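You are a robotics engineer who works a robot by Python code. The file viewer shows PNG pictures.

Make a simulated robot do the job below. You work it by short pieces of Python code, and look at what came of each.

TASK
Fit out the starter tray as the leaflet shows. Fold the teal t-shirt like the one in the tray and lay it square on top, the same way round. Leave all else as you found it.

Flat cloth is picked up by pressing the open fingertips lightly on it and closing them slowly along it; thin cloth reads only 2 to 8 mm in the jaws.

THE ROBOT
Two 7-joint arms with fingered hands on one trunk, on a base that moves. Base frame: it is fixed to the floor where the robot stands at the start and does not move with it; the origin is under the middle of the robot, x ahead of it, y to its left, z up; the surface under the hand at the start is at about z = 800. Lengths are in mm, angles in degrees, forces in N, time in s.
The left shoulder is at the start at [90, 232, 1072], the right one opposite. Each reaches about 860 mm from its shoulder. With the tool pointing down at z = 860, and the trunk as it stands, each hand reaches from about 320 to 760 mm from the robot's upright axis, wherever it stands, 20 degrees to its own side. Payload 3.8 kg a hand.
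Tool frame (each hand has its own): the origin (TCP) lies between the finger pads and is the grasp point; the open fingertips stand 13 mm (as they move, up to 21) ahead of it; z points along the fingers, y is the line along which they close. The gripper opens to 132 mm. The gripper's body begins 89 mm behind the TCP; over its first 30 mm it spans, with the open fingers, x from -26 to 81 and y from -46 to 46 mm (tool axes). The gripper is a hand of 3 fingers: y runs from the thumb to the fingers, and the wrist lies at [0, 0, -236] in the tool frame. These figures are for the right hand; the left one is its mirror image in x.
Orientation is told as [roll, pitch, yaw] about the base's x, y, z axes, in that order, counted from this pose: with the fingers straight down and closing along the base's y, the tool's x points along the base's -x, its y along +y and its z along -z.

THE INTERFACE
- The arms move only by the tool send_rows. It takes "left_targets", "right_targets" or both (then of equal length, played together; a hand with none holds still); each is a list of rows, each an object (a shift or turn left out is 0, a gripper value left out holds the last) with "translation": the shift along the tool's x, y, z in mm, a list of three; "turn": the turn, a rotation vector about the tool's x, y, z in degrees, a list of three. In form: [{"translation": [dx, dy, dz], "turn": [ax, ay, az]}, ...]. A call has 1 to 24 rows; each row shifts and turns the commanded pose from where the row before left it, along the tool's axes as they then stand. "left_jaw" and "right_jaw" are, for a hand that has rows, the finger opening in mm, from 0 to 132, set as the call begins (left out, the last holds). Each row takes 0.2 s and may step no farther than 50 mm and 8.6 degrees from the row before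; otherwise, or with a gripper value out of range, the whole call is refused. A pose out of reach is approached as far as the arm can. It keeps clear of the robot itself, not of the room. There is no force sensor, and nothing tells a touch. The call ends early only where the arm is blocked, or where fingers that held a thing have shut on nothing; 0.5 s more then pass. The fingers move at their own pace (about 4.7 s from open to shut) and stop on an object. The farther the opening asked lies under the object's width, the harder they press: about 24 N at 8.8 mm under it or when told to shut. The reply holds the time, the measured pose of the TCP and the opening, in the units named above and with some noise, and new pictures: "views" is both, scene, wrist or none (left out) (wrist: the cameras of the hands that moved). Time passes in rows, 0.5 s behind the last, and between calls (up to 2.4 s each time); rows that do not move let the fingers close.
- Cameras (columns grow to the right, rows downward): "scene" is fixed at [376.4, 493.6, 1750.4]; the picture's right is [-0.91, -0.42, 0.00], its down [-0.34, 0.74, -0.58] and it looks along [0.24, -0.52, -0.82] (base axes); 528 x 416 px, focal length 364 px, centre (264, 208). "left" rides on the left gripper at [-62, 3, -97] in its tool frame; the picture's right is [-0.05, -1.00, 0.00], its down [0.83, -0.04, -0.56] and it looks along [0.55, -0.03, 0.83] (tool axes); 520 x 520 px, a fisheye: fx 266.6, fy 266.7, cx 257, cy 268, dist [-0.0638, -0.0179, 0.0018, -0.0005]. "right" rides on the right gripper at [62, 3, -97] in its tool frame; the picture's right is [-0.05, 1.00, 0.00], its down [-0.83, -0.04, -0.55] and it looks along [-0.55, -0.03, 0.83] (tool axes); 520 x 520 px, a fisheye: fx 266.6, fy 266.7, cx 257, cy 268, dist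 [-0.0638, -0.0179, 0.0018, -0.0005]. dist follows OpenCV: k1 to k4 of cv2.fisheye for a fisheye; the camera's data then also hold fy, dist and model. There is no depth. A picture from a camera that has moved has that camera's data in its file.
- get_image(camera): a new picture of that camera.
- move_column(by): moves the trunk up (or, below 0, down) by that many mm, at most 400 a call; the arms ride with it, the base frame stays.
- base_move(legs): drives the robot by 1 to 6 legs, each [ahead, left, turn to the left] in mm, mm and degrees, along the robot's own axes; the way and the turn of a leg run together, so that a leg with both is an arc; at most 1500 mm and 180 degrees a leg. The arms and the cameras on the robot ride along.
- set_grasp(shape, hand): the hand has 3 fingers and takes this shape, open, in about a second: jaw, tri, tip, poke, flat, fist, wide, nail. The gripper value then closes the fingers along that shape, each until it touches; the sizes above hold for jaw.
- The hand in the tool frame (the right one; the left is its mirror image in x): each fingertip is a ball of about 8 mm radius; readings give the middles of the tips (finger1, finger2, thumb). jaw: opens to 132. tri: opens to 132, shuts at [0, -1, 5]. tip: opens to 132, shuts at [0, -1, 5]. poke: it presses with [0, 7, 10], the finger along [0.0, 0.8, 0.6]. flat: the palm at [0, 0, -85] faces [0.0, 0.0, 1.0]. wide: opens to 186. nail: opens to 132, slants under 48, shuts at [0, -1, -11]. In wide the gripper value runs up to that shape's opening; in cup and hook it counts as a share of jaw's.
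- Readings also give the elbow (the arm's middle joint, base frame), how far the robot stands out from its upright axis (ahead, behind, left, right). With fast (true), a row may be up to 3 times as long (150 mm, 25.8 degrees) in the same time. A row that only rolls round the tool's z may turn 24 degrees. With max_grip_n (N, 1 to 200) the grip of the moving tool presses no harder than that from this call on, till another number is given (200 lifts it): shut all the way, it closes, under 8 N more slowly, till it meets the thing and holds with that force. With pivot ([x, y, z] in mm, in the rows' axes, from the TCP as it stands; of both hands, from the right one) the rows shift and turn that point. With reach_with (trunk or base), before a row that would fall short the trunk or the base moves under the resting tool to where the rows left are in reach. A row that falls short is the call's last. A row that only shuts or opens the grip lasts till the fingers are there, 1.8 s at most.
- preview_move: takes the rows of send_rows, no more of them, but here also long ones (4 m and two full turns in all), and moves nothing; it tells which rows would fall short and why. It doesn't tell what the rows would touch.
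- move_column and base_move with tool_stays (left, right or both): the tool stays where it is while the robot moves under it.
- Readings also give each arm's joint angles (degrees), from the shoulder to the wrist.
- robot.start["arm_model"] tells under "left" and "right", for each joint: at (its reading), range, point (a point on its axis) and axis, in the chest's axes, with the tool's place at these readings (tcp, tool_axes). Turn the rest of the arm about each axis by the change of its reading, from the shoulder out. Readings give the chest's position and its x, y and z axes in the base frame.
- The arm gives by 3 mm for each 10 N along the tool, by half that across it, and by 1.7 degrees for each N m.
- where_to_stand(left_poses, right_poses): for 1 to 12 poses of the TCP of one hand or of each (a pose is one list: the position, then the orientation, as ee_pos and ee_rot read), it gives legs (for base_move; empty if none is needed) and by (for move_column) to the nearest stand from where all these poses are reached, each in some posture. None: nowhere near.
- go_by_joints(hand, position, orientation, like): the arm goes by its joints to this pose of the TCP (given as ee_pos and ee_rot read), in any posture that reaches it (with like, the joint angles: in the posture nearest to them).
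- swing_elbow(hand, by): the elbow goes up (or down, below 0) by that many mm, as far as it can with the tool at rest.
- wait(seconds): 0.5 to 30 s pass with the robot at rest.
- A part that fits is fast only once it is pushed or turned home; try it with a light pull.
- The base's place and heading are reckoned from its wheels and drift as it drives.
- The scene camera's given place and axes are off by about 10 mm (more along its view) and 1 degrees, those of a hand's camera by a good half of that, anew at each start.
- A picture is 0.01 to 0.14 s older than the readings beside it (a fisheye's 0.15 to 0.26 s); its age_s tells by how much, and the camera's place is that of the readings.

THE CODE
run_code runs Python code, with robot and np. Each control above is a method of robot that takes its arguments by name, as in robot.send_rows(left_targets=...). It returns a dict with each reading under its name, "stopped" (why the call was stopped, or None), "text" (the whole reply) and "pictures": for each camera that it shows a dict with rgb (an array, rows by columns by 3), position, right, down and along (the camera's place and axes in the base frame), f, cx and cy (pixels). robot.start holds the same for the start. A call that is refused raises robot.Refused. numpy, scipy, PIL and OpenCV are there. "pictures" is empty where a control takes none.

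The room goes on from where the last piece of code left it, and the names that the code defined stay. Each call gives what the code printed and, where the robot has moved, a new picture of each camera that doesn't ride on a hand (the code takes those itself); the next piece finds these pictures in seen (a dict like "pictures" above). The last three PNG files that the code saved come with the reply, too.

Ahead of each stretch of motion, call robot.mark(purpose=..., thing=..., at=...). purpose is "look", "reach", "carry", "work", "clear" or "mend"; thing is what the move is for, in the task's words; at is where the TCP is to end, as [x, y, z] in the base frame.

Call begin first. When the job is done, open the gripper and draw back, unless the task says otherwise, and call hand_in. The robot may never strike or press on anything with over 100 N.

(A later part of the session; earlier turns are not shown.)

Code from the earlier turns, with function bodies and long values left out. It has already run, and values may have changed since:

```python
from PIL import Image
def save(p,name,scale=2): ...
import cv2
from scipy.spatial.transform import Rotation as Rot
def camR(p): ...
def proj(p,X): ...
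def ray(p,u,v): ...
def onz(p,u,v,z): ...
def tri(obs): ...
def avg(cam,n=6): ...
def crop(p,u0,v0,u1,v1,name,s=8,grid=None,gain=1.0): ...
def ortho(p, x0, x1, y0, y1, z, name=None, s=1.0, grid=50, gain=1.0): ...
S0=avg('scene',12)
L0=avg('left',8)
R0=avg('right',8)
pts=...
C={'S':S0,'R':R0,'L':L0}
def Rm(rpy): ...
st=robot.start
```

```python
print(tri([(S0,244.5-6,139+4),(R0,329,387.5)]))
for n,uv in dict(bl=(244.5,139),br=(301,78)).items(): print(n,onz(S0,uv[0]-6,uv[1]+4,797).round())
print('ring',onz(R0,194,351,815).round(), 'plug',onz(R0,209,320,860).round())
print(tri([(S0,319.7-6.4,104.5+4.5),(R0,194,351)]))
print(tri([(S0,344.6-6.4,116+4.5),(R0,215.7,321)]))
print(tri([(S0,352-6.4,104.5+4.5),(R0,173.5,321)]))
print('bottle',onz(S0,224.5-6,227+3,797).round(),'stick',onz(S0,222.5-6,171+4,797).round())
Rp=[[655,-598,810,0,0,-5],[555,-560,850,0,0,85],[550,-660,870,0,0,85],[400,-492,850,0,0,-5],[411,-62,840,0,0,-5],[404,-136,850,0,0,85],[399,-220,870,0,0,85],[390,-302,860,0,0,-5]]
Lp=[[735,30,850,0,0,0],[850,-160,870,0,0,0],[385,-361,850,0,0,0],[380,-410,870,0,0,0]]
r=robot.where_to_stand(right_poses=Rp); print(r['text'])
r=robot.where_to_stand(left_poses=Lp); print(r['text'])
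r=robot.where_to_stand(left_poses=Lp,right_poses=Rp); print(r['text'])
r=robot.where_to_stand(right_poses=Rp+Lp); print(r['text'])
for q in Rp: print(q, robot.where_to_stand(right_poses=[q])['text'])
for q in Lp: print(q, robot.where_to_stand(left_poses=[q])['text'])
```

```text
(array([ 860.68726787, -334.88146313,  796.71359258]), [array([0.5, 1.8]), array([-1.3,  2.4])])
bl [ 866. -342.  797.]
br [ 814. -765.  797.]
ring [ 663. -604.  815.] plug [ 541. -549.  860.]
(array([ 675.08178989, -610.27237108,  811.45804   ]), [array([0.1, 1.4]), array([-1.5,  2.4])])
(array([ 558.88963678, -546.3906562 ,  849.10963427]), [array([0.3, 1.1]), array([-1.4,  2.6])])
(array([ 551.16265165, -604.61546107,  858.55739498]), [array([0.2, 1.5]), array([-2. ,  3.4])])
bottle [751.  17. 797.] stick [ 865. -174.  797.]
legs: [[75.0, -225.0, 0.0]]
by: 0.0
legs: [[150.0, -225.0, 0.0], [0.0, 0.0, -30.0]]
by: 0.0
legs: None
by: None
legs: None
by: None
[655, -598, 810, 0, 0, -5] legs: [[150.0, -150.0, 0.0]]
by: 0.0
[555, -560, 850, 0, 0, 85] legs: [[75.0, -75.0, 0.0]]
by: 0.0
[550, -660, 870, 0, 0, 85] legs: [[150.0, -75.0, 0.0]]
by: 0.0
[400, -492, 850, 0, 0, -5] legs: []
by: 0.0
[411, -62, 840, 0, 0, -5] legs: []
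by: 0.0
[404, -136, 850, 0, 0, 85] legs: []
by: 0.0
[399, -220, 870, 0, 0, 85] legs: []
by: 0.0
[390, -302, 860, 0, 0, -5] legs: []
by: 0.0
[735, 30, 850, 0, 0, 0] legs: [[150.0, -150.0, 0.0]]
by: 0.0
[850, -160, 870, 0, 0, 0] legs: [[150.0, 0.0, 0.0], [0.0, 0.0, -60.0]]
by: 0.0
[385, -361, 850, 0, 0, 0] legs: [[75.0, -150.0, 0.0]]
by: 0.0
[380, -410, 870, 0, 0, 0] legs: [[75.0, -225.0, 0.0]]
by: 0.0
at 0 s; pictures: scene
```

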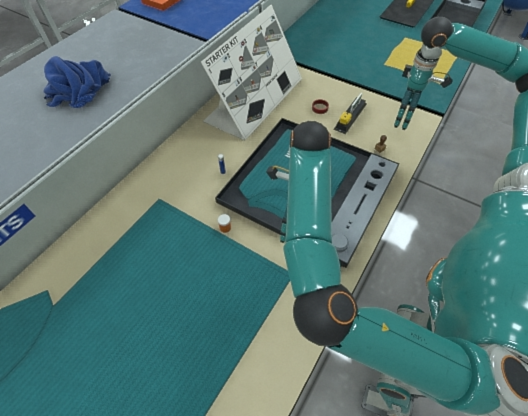

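```python
from scipy.spatial.transform import Slerp
from scipy.interpolate import PchipInterpolator
D=np.diag([-1.,1,-1])
def rpy(R): return Rot.from_matrix(R@D).as_euler('xyz',degrees=True)
ST={'r':robot.start}
CMD={}
def sync(r,hands=('left','right')):
    for h in hands: CMD[h]=(np.array(r[h+'_ee_pos'],float),Rm(r[h+'_ee_rot']))
sync(robot.start)
def show(r,hands=('left','right')):
    print('t',r['time_s'],'stopped',r['stopped'])
    for h in hands:
        print(h,r[h+'_ee_pos'],r[h+'_ee_rot'],'open',r[h+'_opening'],'tips',r[h+'_fingertips'],'q',r[h+'_joint angles'],'elb',r[h+'_elbow'],'| cmd',CMD[h][0].round(1),rpy(CMD[h][1]).round(1))
    print('base',r['robot x, y, heading'],'chest',r['chest position'],r['chest axes'][0],'trunk',r['trunk travel left (down, up)'])
def rows_from(start,poses):
    p,R=start; out=[]
    for q,S in poses:
        out.append({'translation':[float(v) for v in R.T@(q-p)],'turn':[float(v) for v in Rot.from_matrix(R.T@S).as_rotvec(degrees=True)]})
        p,R=q,S
    return out
def dense(start,wps,n=400):
    # smooth path through waypoints (pos,rpy or R)
    Ps=[start[0]]+[np.array(w[0],float) for w in wps]
    Rs=[start[1]]
    for w in wps:
        Rs.append(Rs[-1] if w[1] is None else (w[1] if np.shape(w[1])==(3,3) else Rm(w[1])))
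    rot=Rot.from_matrix(np.array(Rs))
    d=[max(np.linalg.norm(Ps[i+1]-Ps[i])/48,np.degrees((rot[i].inv()*rot[i+1]).magnitude())/8.3,1e-3) for i in range(len(wps))]
    t=np.r_[0,np.cumsum(d)]
    ts=np.linspace(0,t[-1],n)
    P=PchipInterpolator(t,np.array(Ps))(ts) if len(wps)>1 else Ps[0]+np.outer(ts/t[-1],Ps[1]-Ps[0])
    return P,Slerp(t,rot)(np.clip(ts,0,t[-1]))
def cost(P,Q,v,w):
    return np.maximum(np.linalg.norm(np.diff(P,axis=0),axis=1)/v,np.degrees((Q[:-1].inv()*Q[1:]).magnitude())/w)+1e-9
def prof(n,ease=True):
    wt=np.ones(n)
    if ease and n>=4: wt[0]=.6; wt[-1]=.45
    if ease and n>=8: wt[-2]=.8
    return np.cumsum(wt)/wt.sum(), wt.sum()
def plan(paths,v=44,w=8.0,n=None,ease=True):
    dn={h:dense(CMD[h],wp) for h,wp in paths.items()}
    cs={h:np.r_[0,np.cumsum(cost(*dn[h],v,w))] for h in dn}
    need=max(c[-1] for c in cs.values())
    if n is None:
        n=1
        while prof(n,ease)[1]<need: n+=1
    fr=prof(n,ease)[0]
    out={}
    for h,(P,Q) in dn.items():
        idx=np.interp(fr*cs[h][-1],cs[h],np.arange(len(P)))
        sl=Slerp(np.arange(len(P)),Q)
        out[h]=[(np.array([np.interp(i,np.arange(len(P)),P[:,k]) for k in range(3)]),sl(i).as_matrix()) for i in idx]
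    return out
def play(poses,jaw={},preview=False,**kw):
    n=len(next(iter(poses.values())))
    if preview:
        a={h+'_targets':rows_from(CMD[h],poses[h][:: (1 if n<=24 else 2)][:23]+([poses[h][-1]] if n>24 else []) if n>24 else poses[h]) for h in poses}
        r=robot.preview_move(**a); print(r['text']); return r
    k=int(np.ceil(n/24)); sz=int(np.ceil(n/k))
    for i in range(0,n,sz):
        a={h+'_targets':rows_from(CMD[h],poses[h][i:i+sz]) for h in poses}
        for h,j in jaw.items(): a[h+'_jaw']=j
        r=robot.send_rows(**a,**kw)
        for h in poses: CMD[h]=poses[h][i:i+sz][-1]
        ST['r']=r
        if r['stopped']:
            print('STOPPED',r['stopped']); print(r['text']); sync(r,list(poses)); break
    return r
def go(h,wps,jaw=None,v=44,w=8.0,n=None,preview=False,ease=True,hold=0,**kw):
    ps=plan({h:wps},v,w,n,ease)
    ps[h]+= [ps[h][-1]]*hold
    r=play(ps,{} if jaw is None else {h:jaw},preview,**kw)
    if not preview: show(r,[h])
    return r
robot.mark(purpose='reach',thing='red ring for the starter tray',at=[668,-606,830])
r=robot.base_move(legs=[[62,-232,-5]]); ST['r']=r; sync(r); show(r)
L1=avg('left',6); R1=avg('right',6)
save(L1,'a.png'); save(R1,'b.png')
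```

```text
t 3.0 stopped None
left [558.3, -247.3, 1030.7] [0.3, 0.2, -4.7] open 132.0 tips [[-11.4, 73.8, 4.7], [11.8, 73.9, 5.2], [0.2, -75.5, 3.9]] q [140.7, 46.4, -81.0, 82.9, -64.9, 98.3, -21.1] elb [451.0, 25.0, 1213.0] | cmd [ 558.3 -247.3 1030.7] [ 0.3  0.2 -4.7]
right [376.3, -740.3, 1003.0] [0.2, 0.0, -4.7] open 132.0 tips [[12.7, 73.4, 4.9], [-12.8, 73.6, 5.3], [-0.6, -75.5, 4.2]] q [-50.8, 100.9, 98.9, 102.7, 108.9, -105.9, -70.3] elb [94.9, -787.2, 1148.9] | cmd [ 376.3 -740.3 1003. ] [ 0.2  0.  -4.7]
base [53.0, -231.0, -5.0] chest [96.8, -235.2, 1056.9] [0.8764, -0.0749, -0.4757] trunk [-358.0, 124.0]
at 3 s; pictures: scene, a.png, b.png
```

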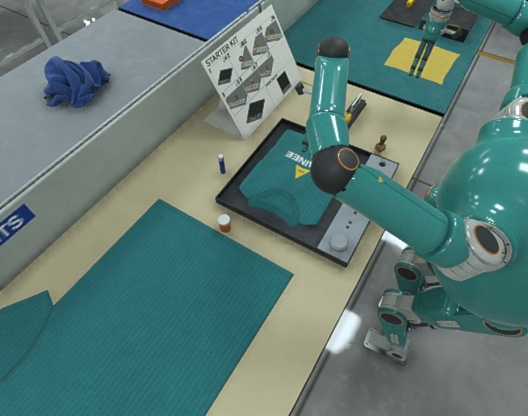

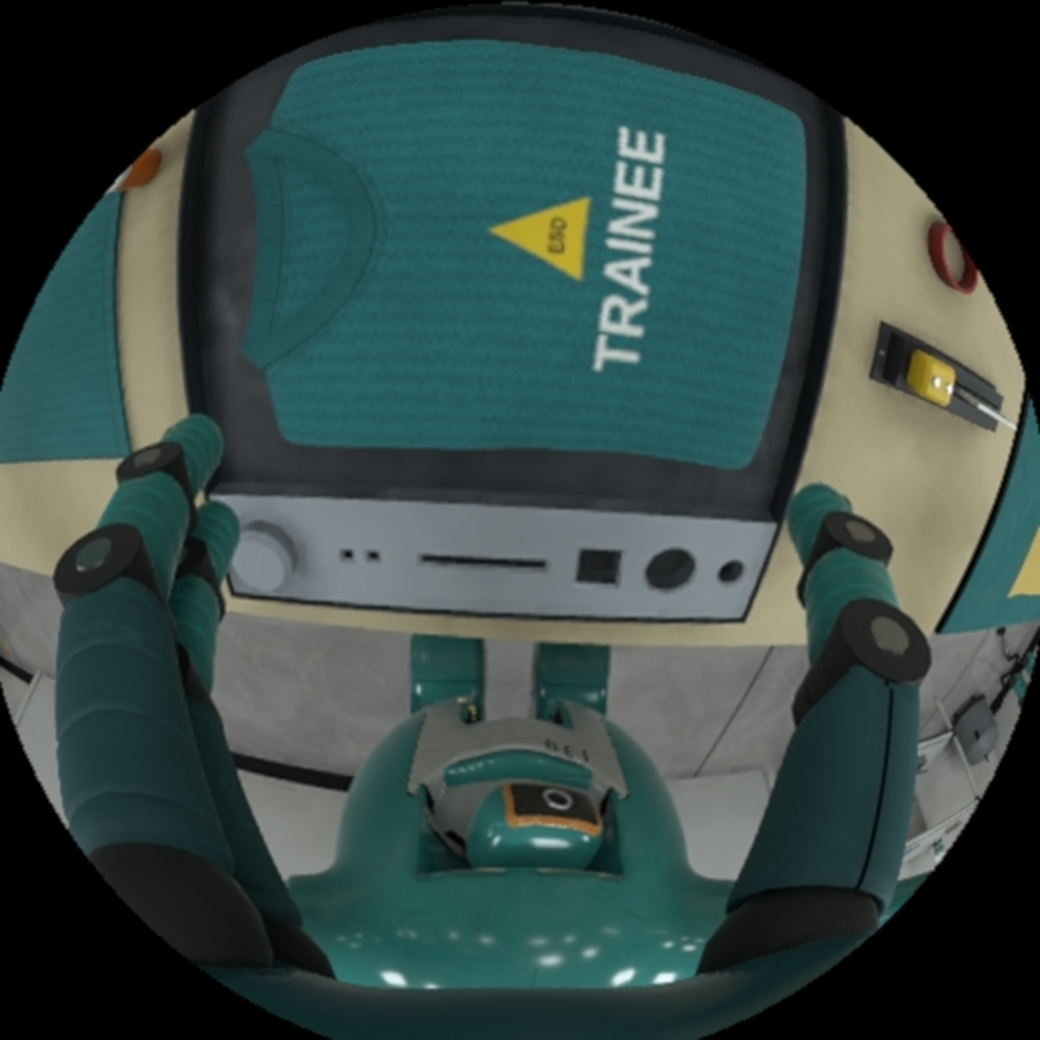

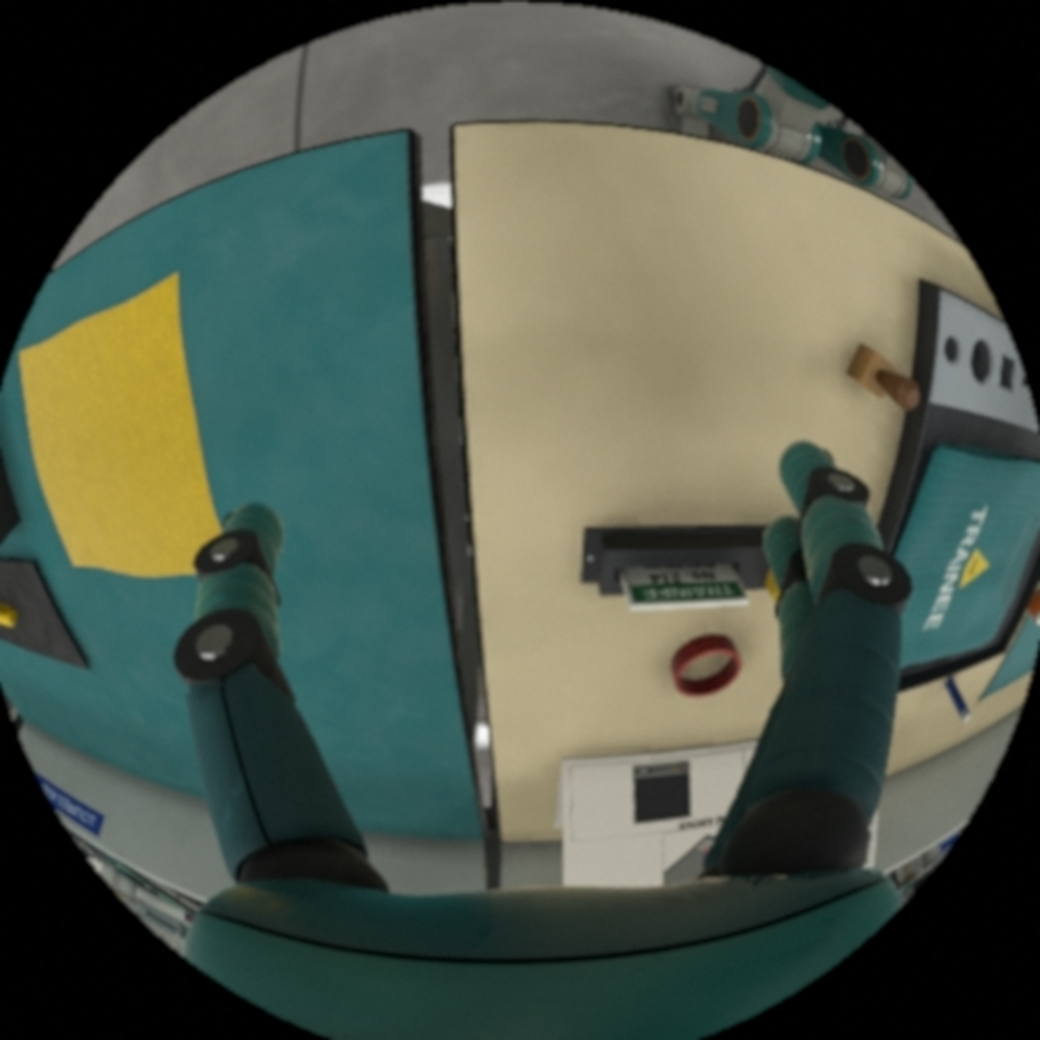

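```python
S1=avg('scene',10)
ortho(L1,310,500,-460,20,821,'a.png',s=3.2,grid=20)
ortho(L1,420,850,-500,50,812,'b.png',s=2,grid=50)
ortho(S1,250,1250,-500,700,797,'c.png',s=1.1,grid=50)
ps=plan({'right':[([625,-560,990],[0,-38,-6])],'left':[([470,190,1020],[0,0,80])]})
print(len(ps['right']))
play(ps,preview=True)
```

```text
12
every row is in reach
left fingertips at the last pose, as now bent (base frame): [[399.0, 215.0, 1015.0], [395.0, 191.0, 1015.0], [544.0, 177.0, 1016.0]]
right fingertips at the last pose, as now bent (base frame): [[626.0, -486.0, 978.0], [645.0, -488.0, 993.0], [619.0, -635.0, 987.0]]
at 3 s; pictures: scene, a.png, b.png, c.png
```

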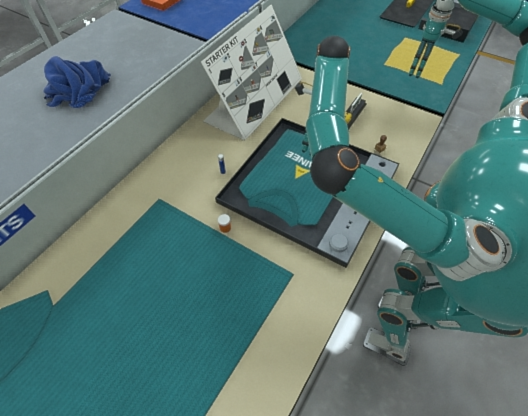

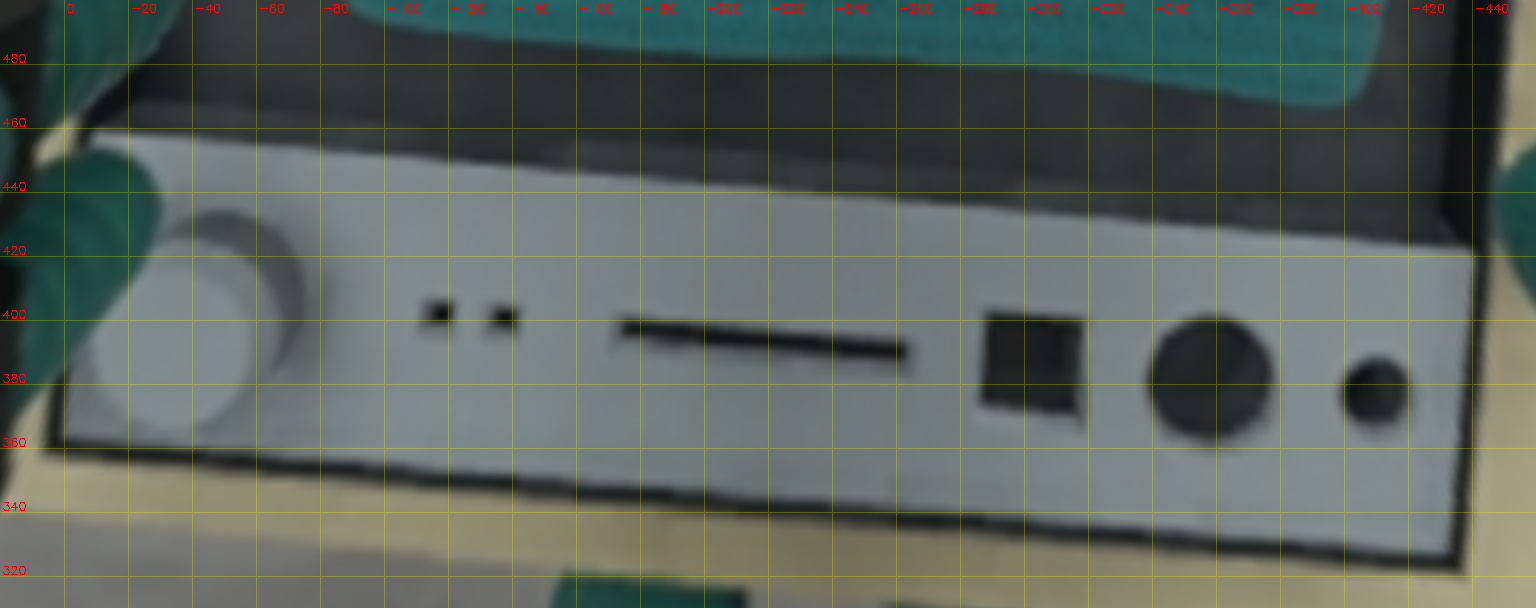

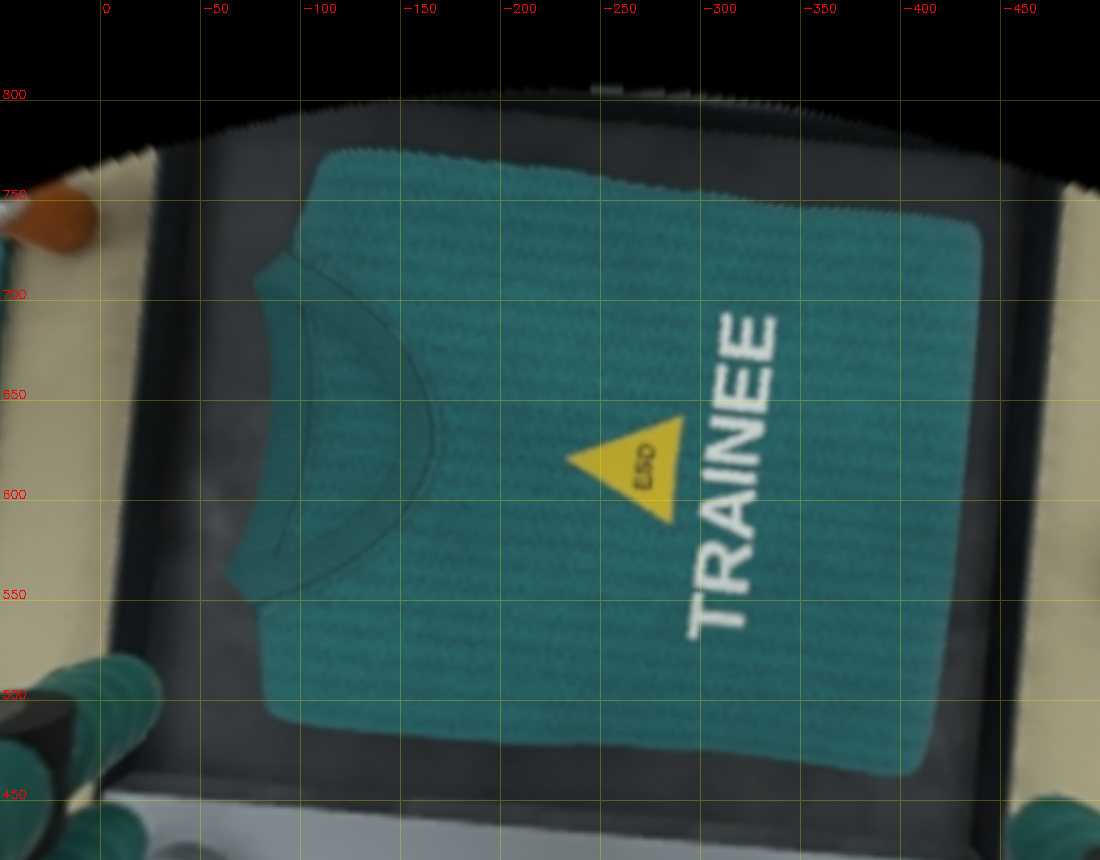

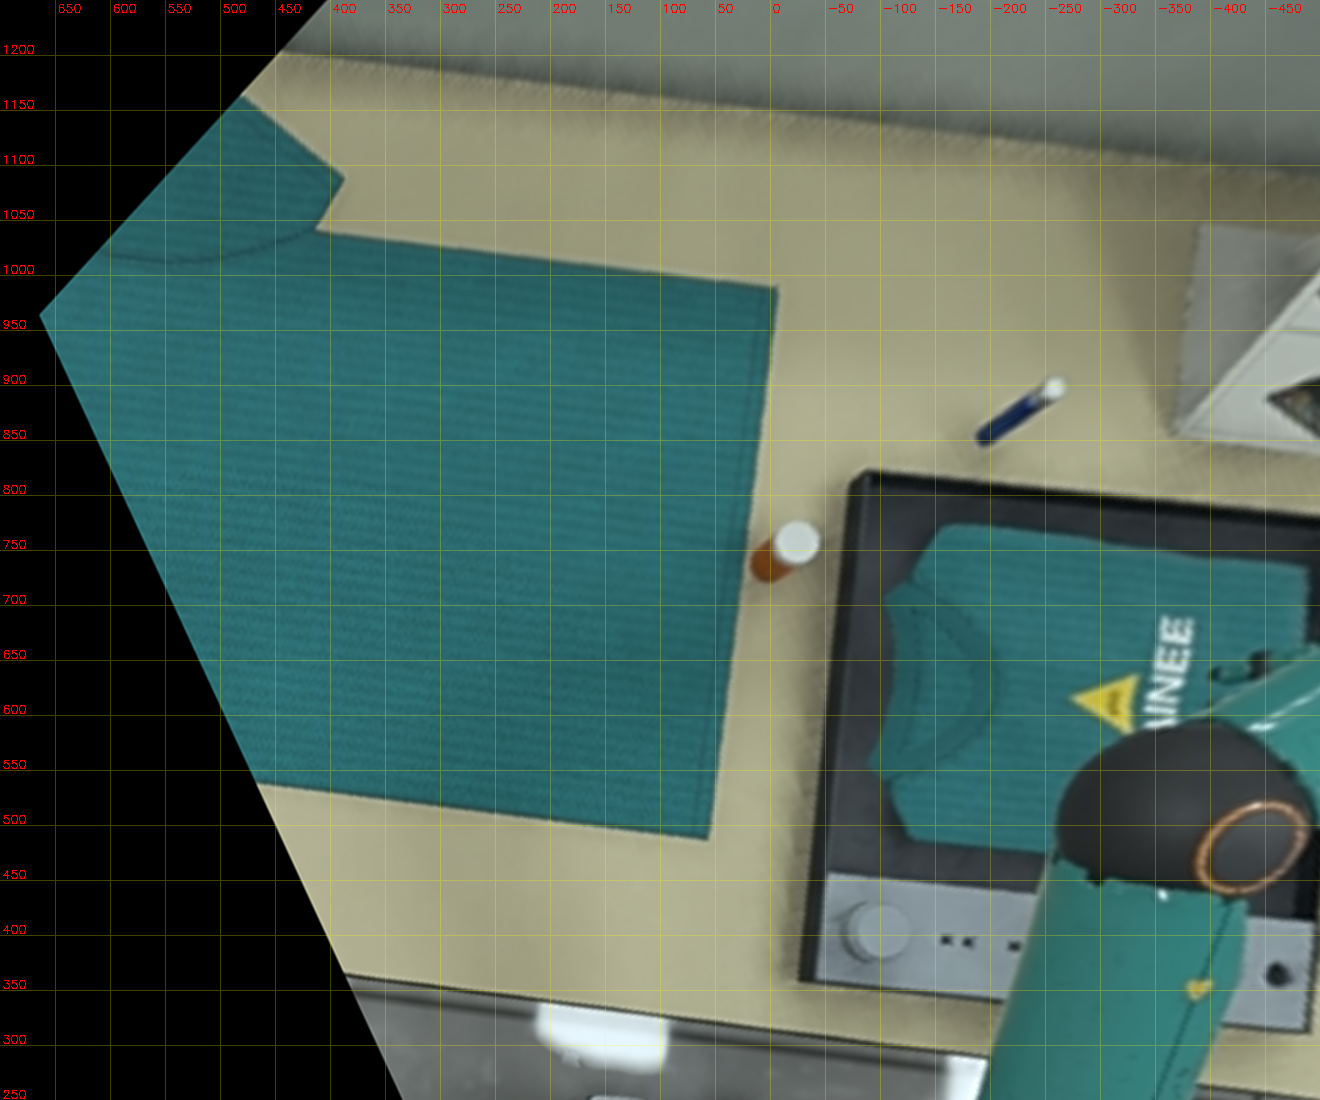

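```python
robot.mark(purpose='look',thing='leaflet, on the way to the red ring',at=[625,-560,990])
r=play(ps); show(r)
R2=avg('right',10); L2=avg('left',6)
a=np.clip(R2['rgb'],0,255).astype(np.uint8)[::-1,::-1]
Image.fromarray(a).resize((1040,1040),Image.LANCZOS).save('a.png'); save(L2,'b.png')
```

```text
t 5.8 stopped None
left [469.4, 190.5, 1020.6] [-0.2, 0.3, 80.1] open 132.0 tips [[-11.4, 73.8, 4.7], [11.8, 73.9, 5.2], [0.2, -75.5, 3.9]] q [135.4, 116.4, -83.1, 108.5, -69.1, 108.5, 19.1] elb [212.1, 302.2, 1151.1] | cmd [ 470.  190. 1020.] [ 0.  0. 80.]
right [625.1, -560.1, 990.2] [-0.1, -37.9, -5.9] open 132.0 tips [[12.7, 73.4, 4.9], [-12.8, 73.6, 5.3], [-0.6, -75.5, 4.2]] q [-44.9, 130.2, 86.5, 106.3, 79.4, -65.9, -33.0] elb [247.1, -732.2, 1172.0] | cmd [ 625. -560.  990.] [  0. -38.  -6.]
base [53.0, -231.1, -5.0] chest [96.6, -235.0, 1057.0] [0.8765, -0.0751, -0.4755] trunk [-358.0, 124.0]
at 6 s; pictures: scene, a.png, b.png
```

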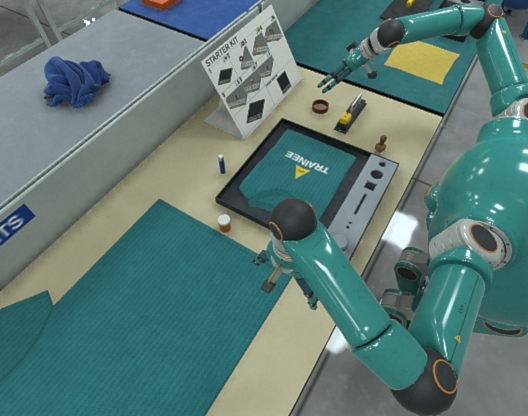

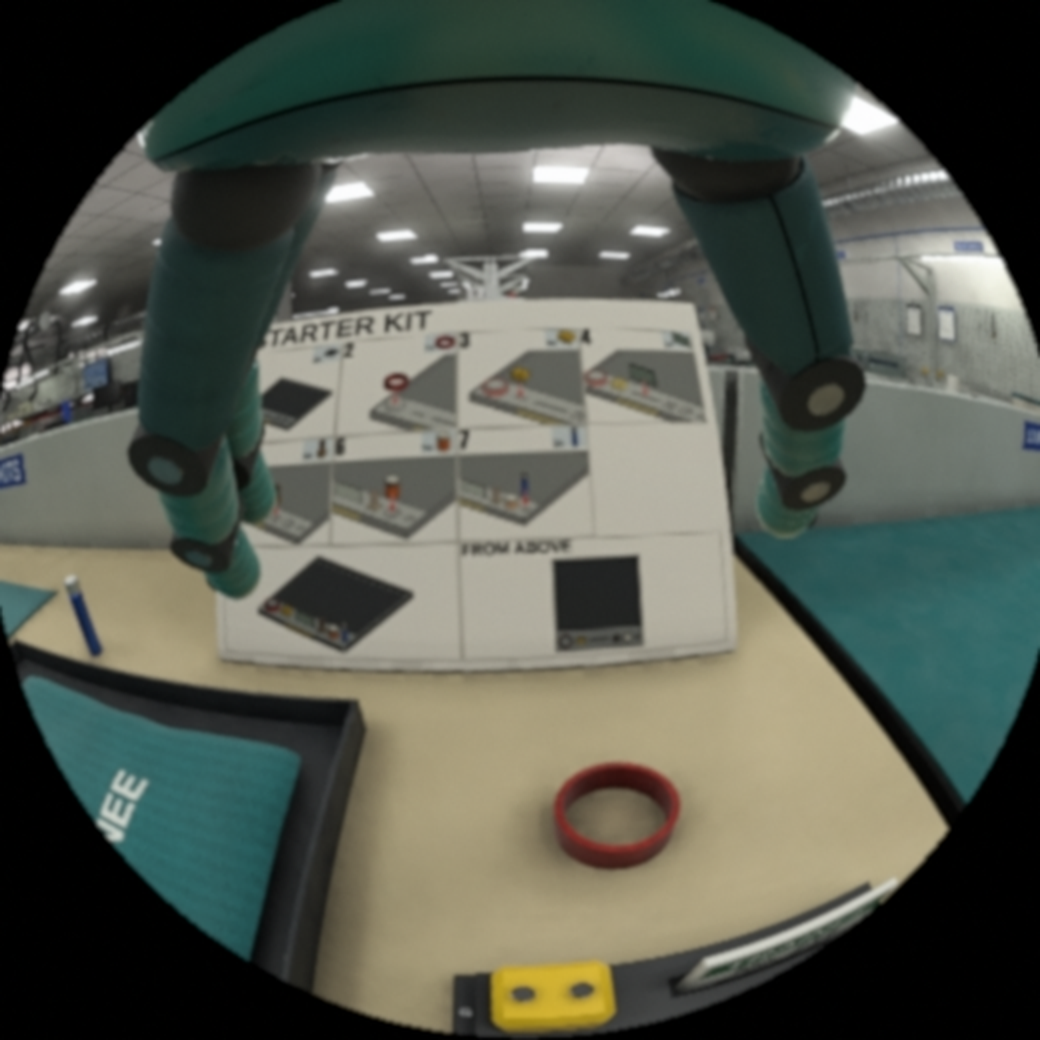

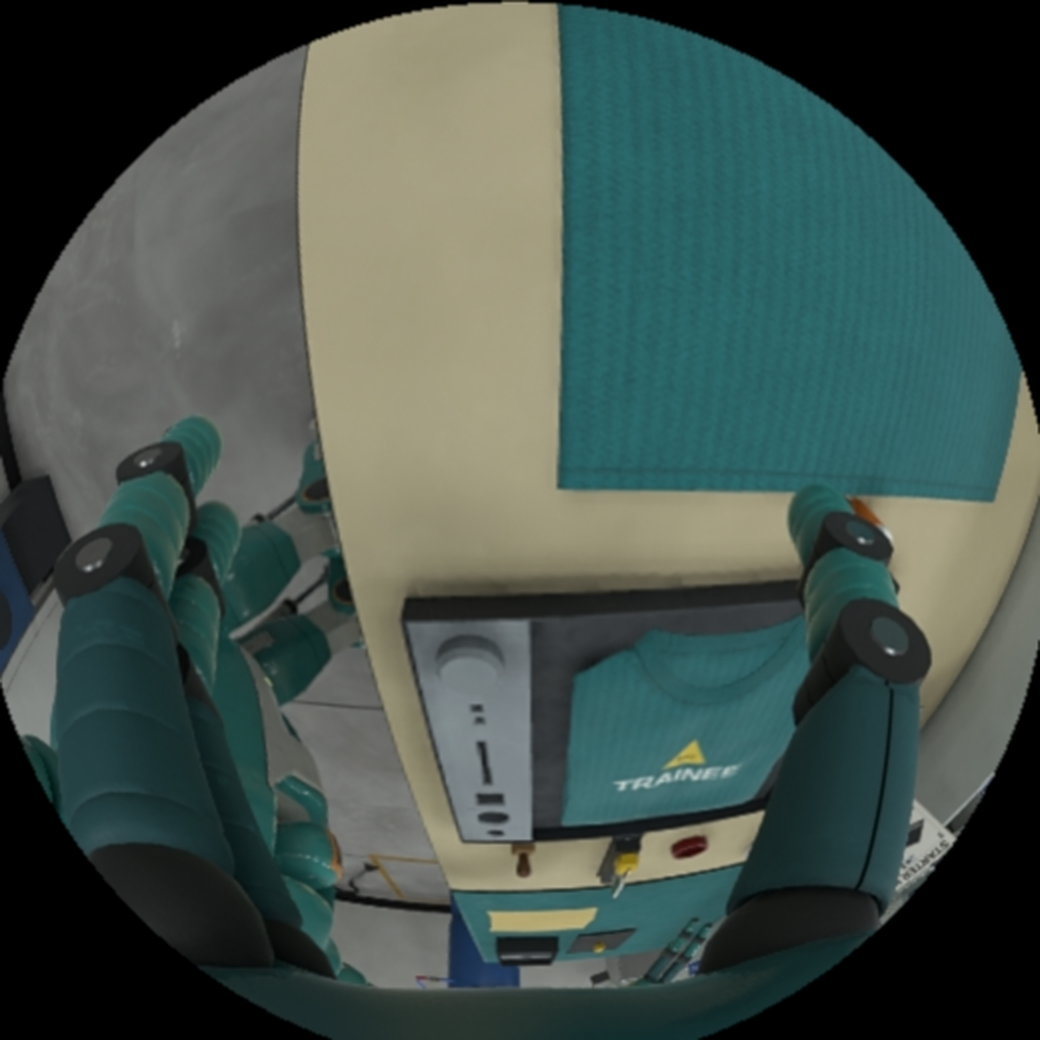

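```python
R2b=avg('right',20)
a=R2b['rgb'][::-1,::-1].astype(np.float32)
def sharp(a,sig=1.0,amt=1.5):
    return a+amt*(a-cv2.GaussianBlur(a,(0,0),sig))
q=dict(rgb=sharp(a))
crop(q,175,155,360,220,'a.png',s=8,gain=1.25)
crop(q,115,210,305,280,'b.png',s=8,gain=1.25)
crop(q,115,265,335,335,'c.png',s=7,gain=1.3)
```

```text
at 6 s; pictures: a.png, b.png, c.png
```

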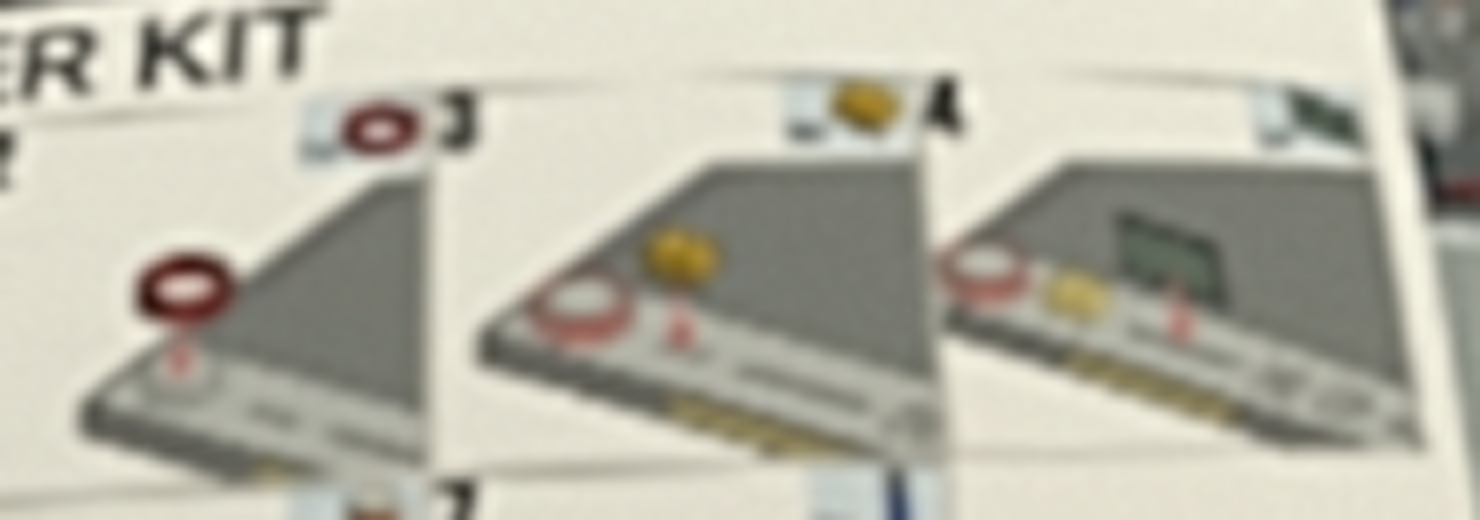

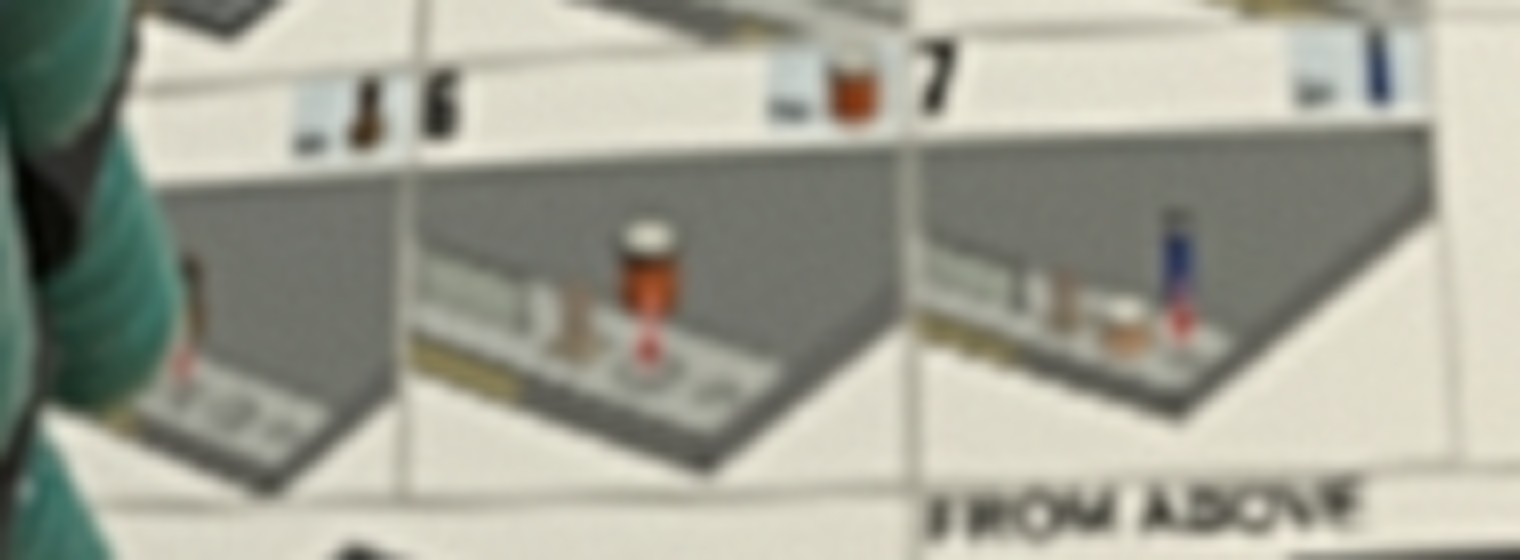

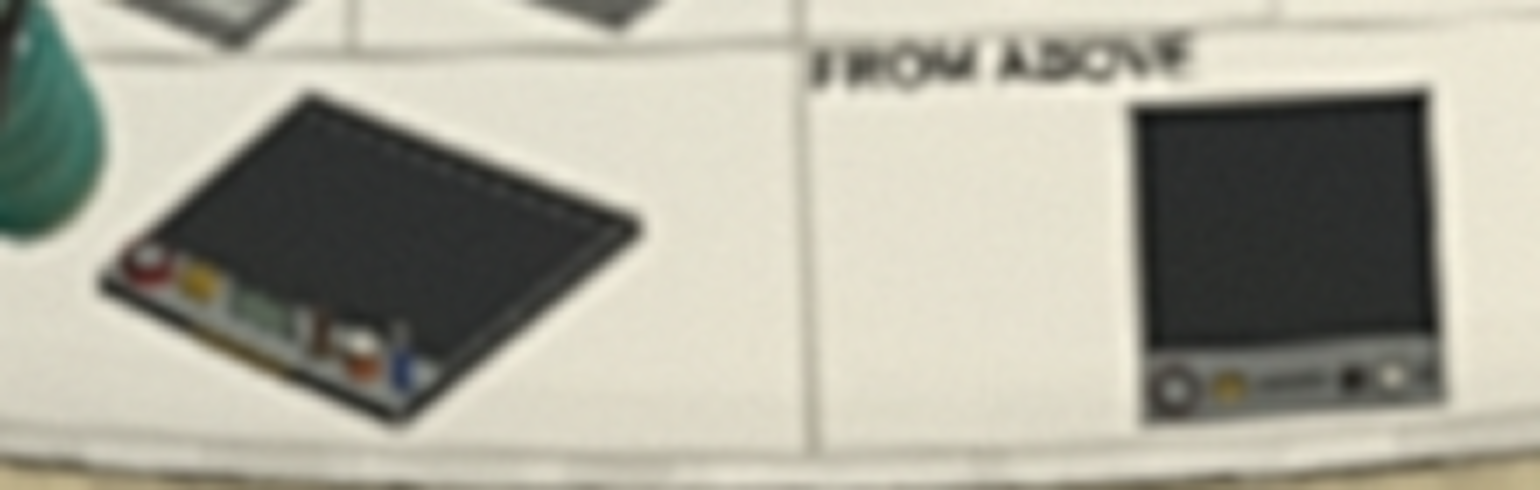

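```python
crop(R2b,165,70,255,150,'a.png',s=12,grid=10,gain=1.2)
crop(R1,280,250,400,360,'b.png',s=9,grid=10,gain=1.3)
print(tri([(R2b,519-308.5,519-403),(R1,353.5,335)]))
```

```text
(array([ 675.45690343, -608.78326513,  806.81186161]), [array([ 1., -3.]), array([-0.7,  1.8])])
at 6 s; pictures: a.png, b.png
```

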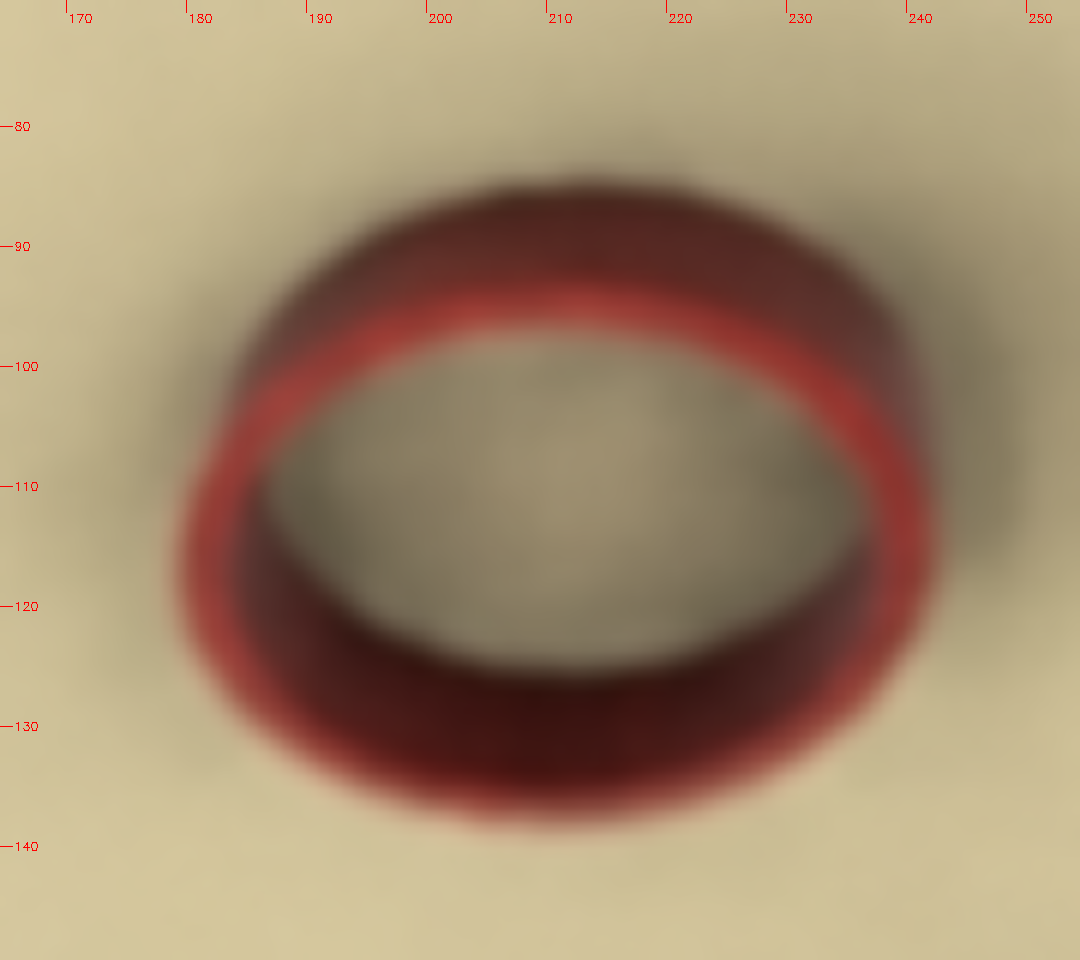

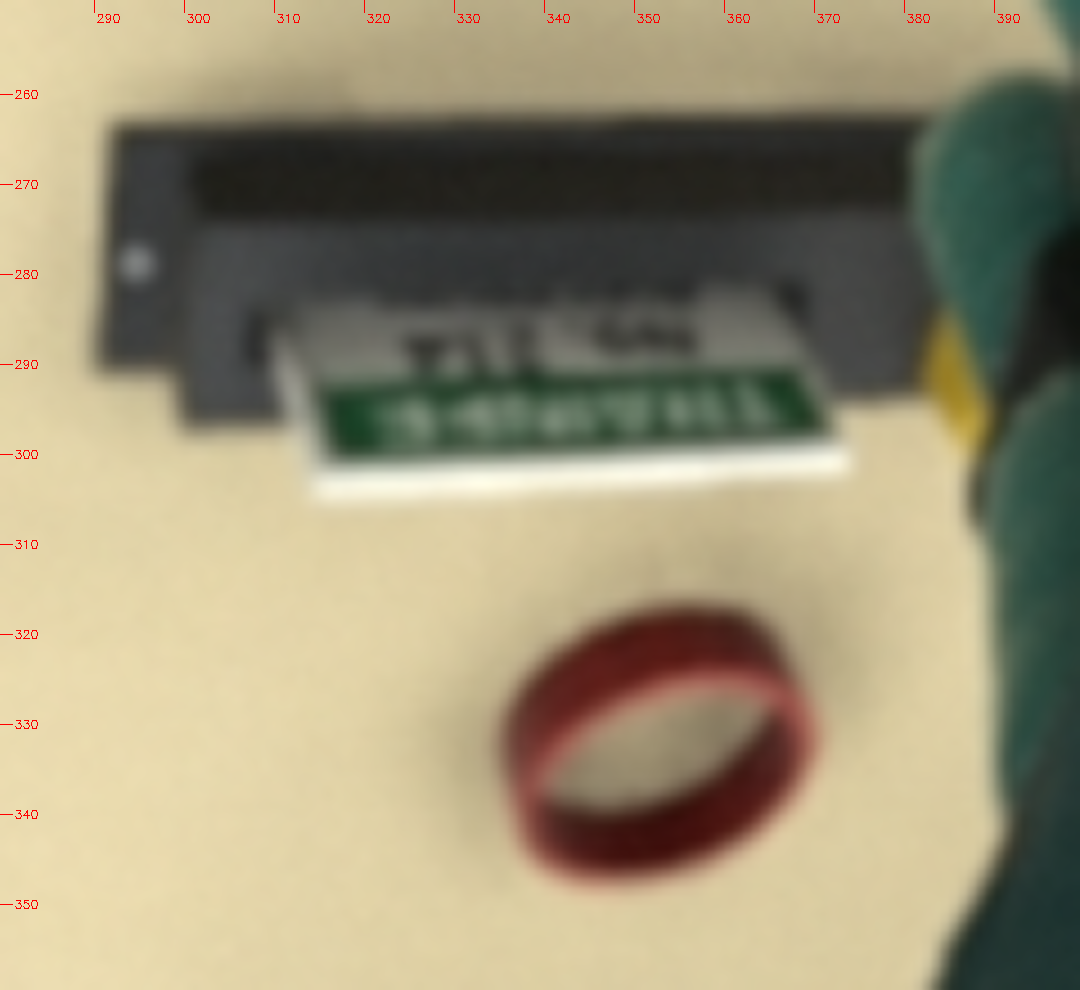

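```python
def montage(items,name,s=8,cols=3,gain=1.3,half=30,grid=10):
    ims=[]
    for p,u,v in items:
        u0=int(np.clip(u-half,0,p['rgb'].shape[1]-2*half)); v0=int(np.clip(v-half,0,p['rgb'].shape[0]-2*half))
        ims.append(crop(p,u0,v0,u0+2*half,v0+2*half,'/tmp/x.png',s=s,grid=grid,gain=gain))
    while len(ims)%cols: ims.append(np.zeros_like(ims[0]))
    a=np.vstack([np.hstack(ims[i:i+cols]) for i in range(0,len(ims),cols)])
    Image.fromarray(a).save(name); return a
montage([(R0,126,268),(R1,402,236),(R1,396,272),(L2,96,226),(L2,106,266),(L0,409,258)],'a.png',s=9,half=28,gain=1.5)
```

```text
at 6 s; pictures: x.png, a.png
```

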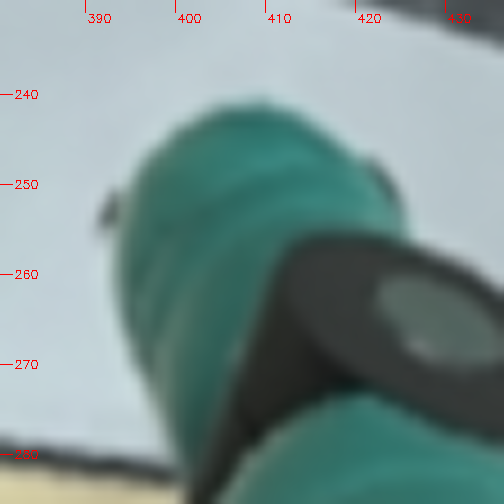

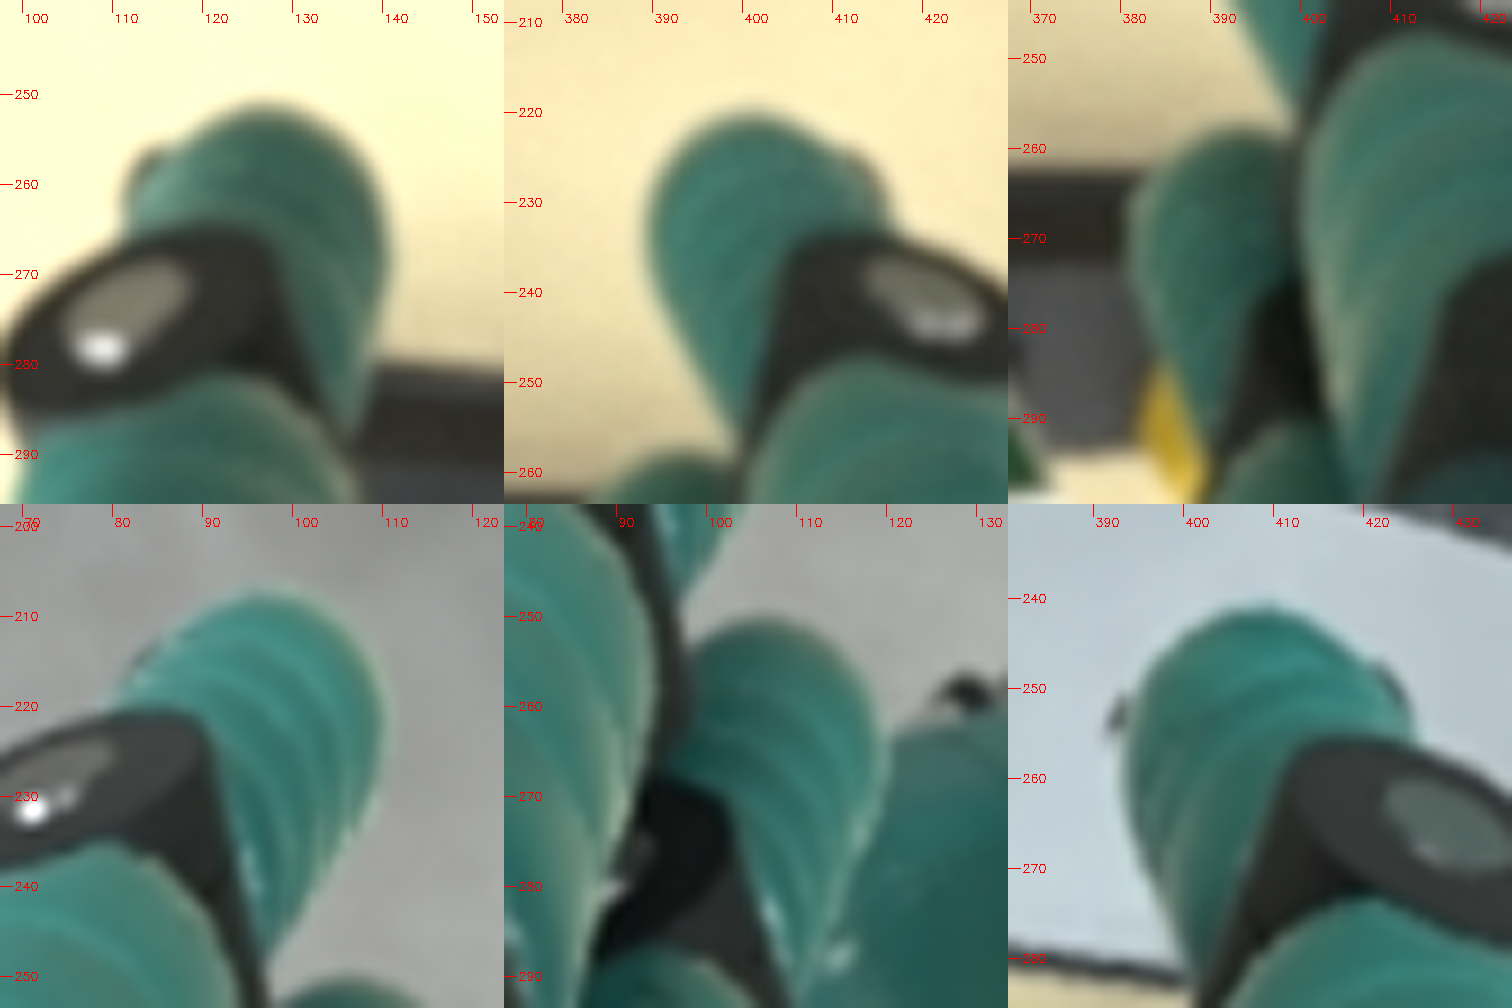

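```python
IM={'S0':S0,'S1':S1,'L0':L0,'R0':R0,'L1':L1,'R1':R1,'R2':R2b,'L2':L2}
F={'tri_apex':[621,-233,815],'tri_far':[642,-292,815],'tri_near':[588,-286,815],'screwL':[560,-522,801],'screwR':[538,-720,801],'stud1':[556,-550,849],'stud2':[554,-570,849],
'tray_fr':[778,-470,822],'hem_near':[493,75,797],'leaf_bl':[861,-335,800],'leaf_br':[812,-755,800]}
def featmont(names,ims,fn,half=14,s=9,cols=6):
    out=[]
    for n in names:
        for k in ims:
            p=IM[k]; uv=proj(cal(k) if 'cal' in globals() else p,np.array(F[n],float))
            H,W=p['rgb'].shape[:2]
            if not(5<uv[0]<W-5 and 5<uv[1]<H-5): continue
            if p.get('model')=='fisheye' and (np.hypot(uv[0]-259.5,uv[1]-259.5)>258 or uv[1]>(490 if k[0]=='L' else 442)): continue
            u0=int(np.clip(uv[0]-half,0,W-2*half)); v0=int(np.clip(uv[1]-half,0,H-2*half))
            a=crop(p,u0,v0,u0+2*half,v0+2*half,'/tmp/x.jpg',s=s,grid=5,gain=1.3)
            cv2.putText(a,k+' '+n,(40,a.shape[0]-6),0,0.55,(255,0,255),2); out.append(a)
    while len(out)%cols: out.append(np.zeros_like(out[0]))
    Image.fromarray(np.vstack([np.hstack(out[i:i+cols]) for i in range(0,len(out),cols)])).save(fn)
H=['L0','R0','L1','R1','R2','L2']
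featmont(['tri_apex','tri_far','tri_near','hem_near'],H,'a.png')
featmont(['screwL','screwR','stud1','tray_fr'],H,'b.png')
F.update({'h_small':[378,-409,821],'h_big':[382,-358,821],'pin1':[402,-118,821],'nr':[324,-437,823],'nl':[359,3,823]})
featmont(['h_small','h_big','pin1','nr','nl'],H,'c.png',half=16,s=8)
```

```text
at 6 s; pictures: a.png, b.png, c.png
```

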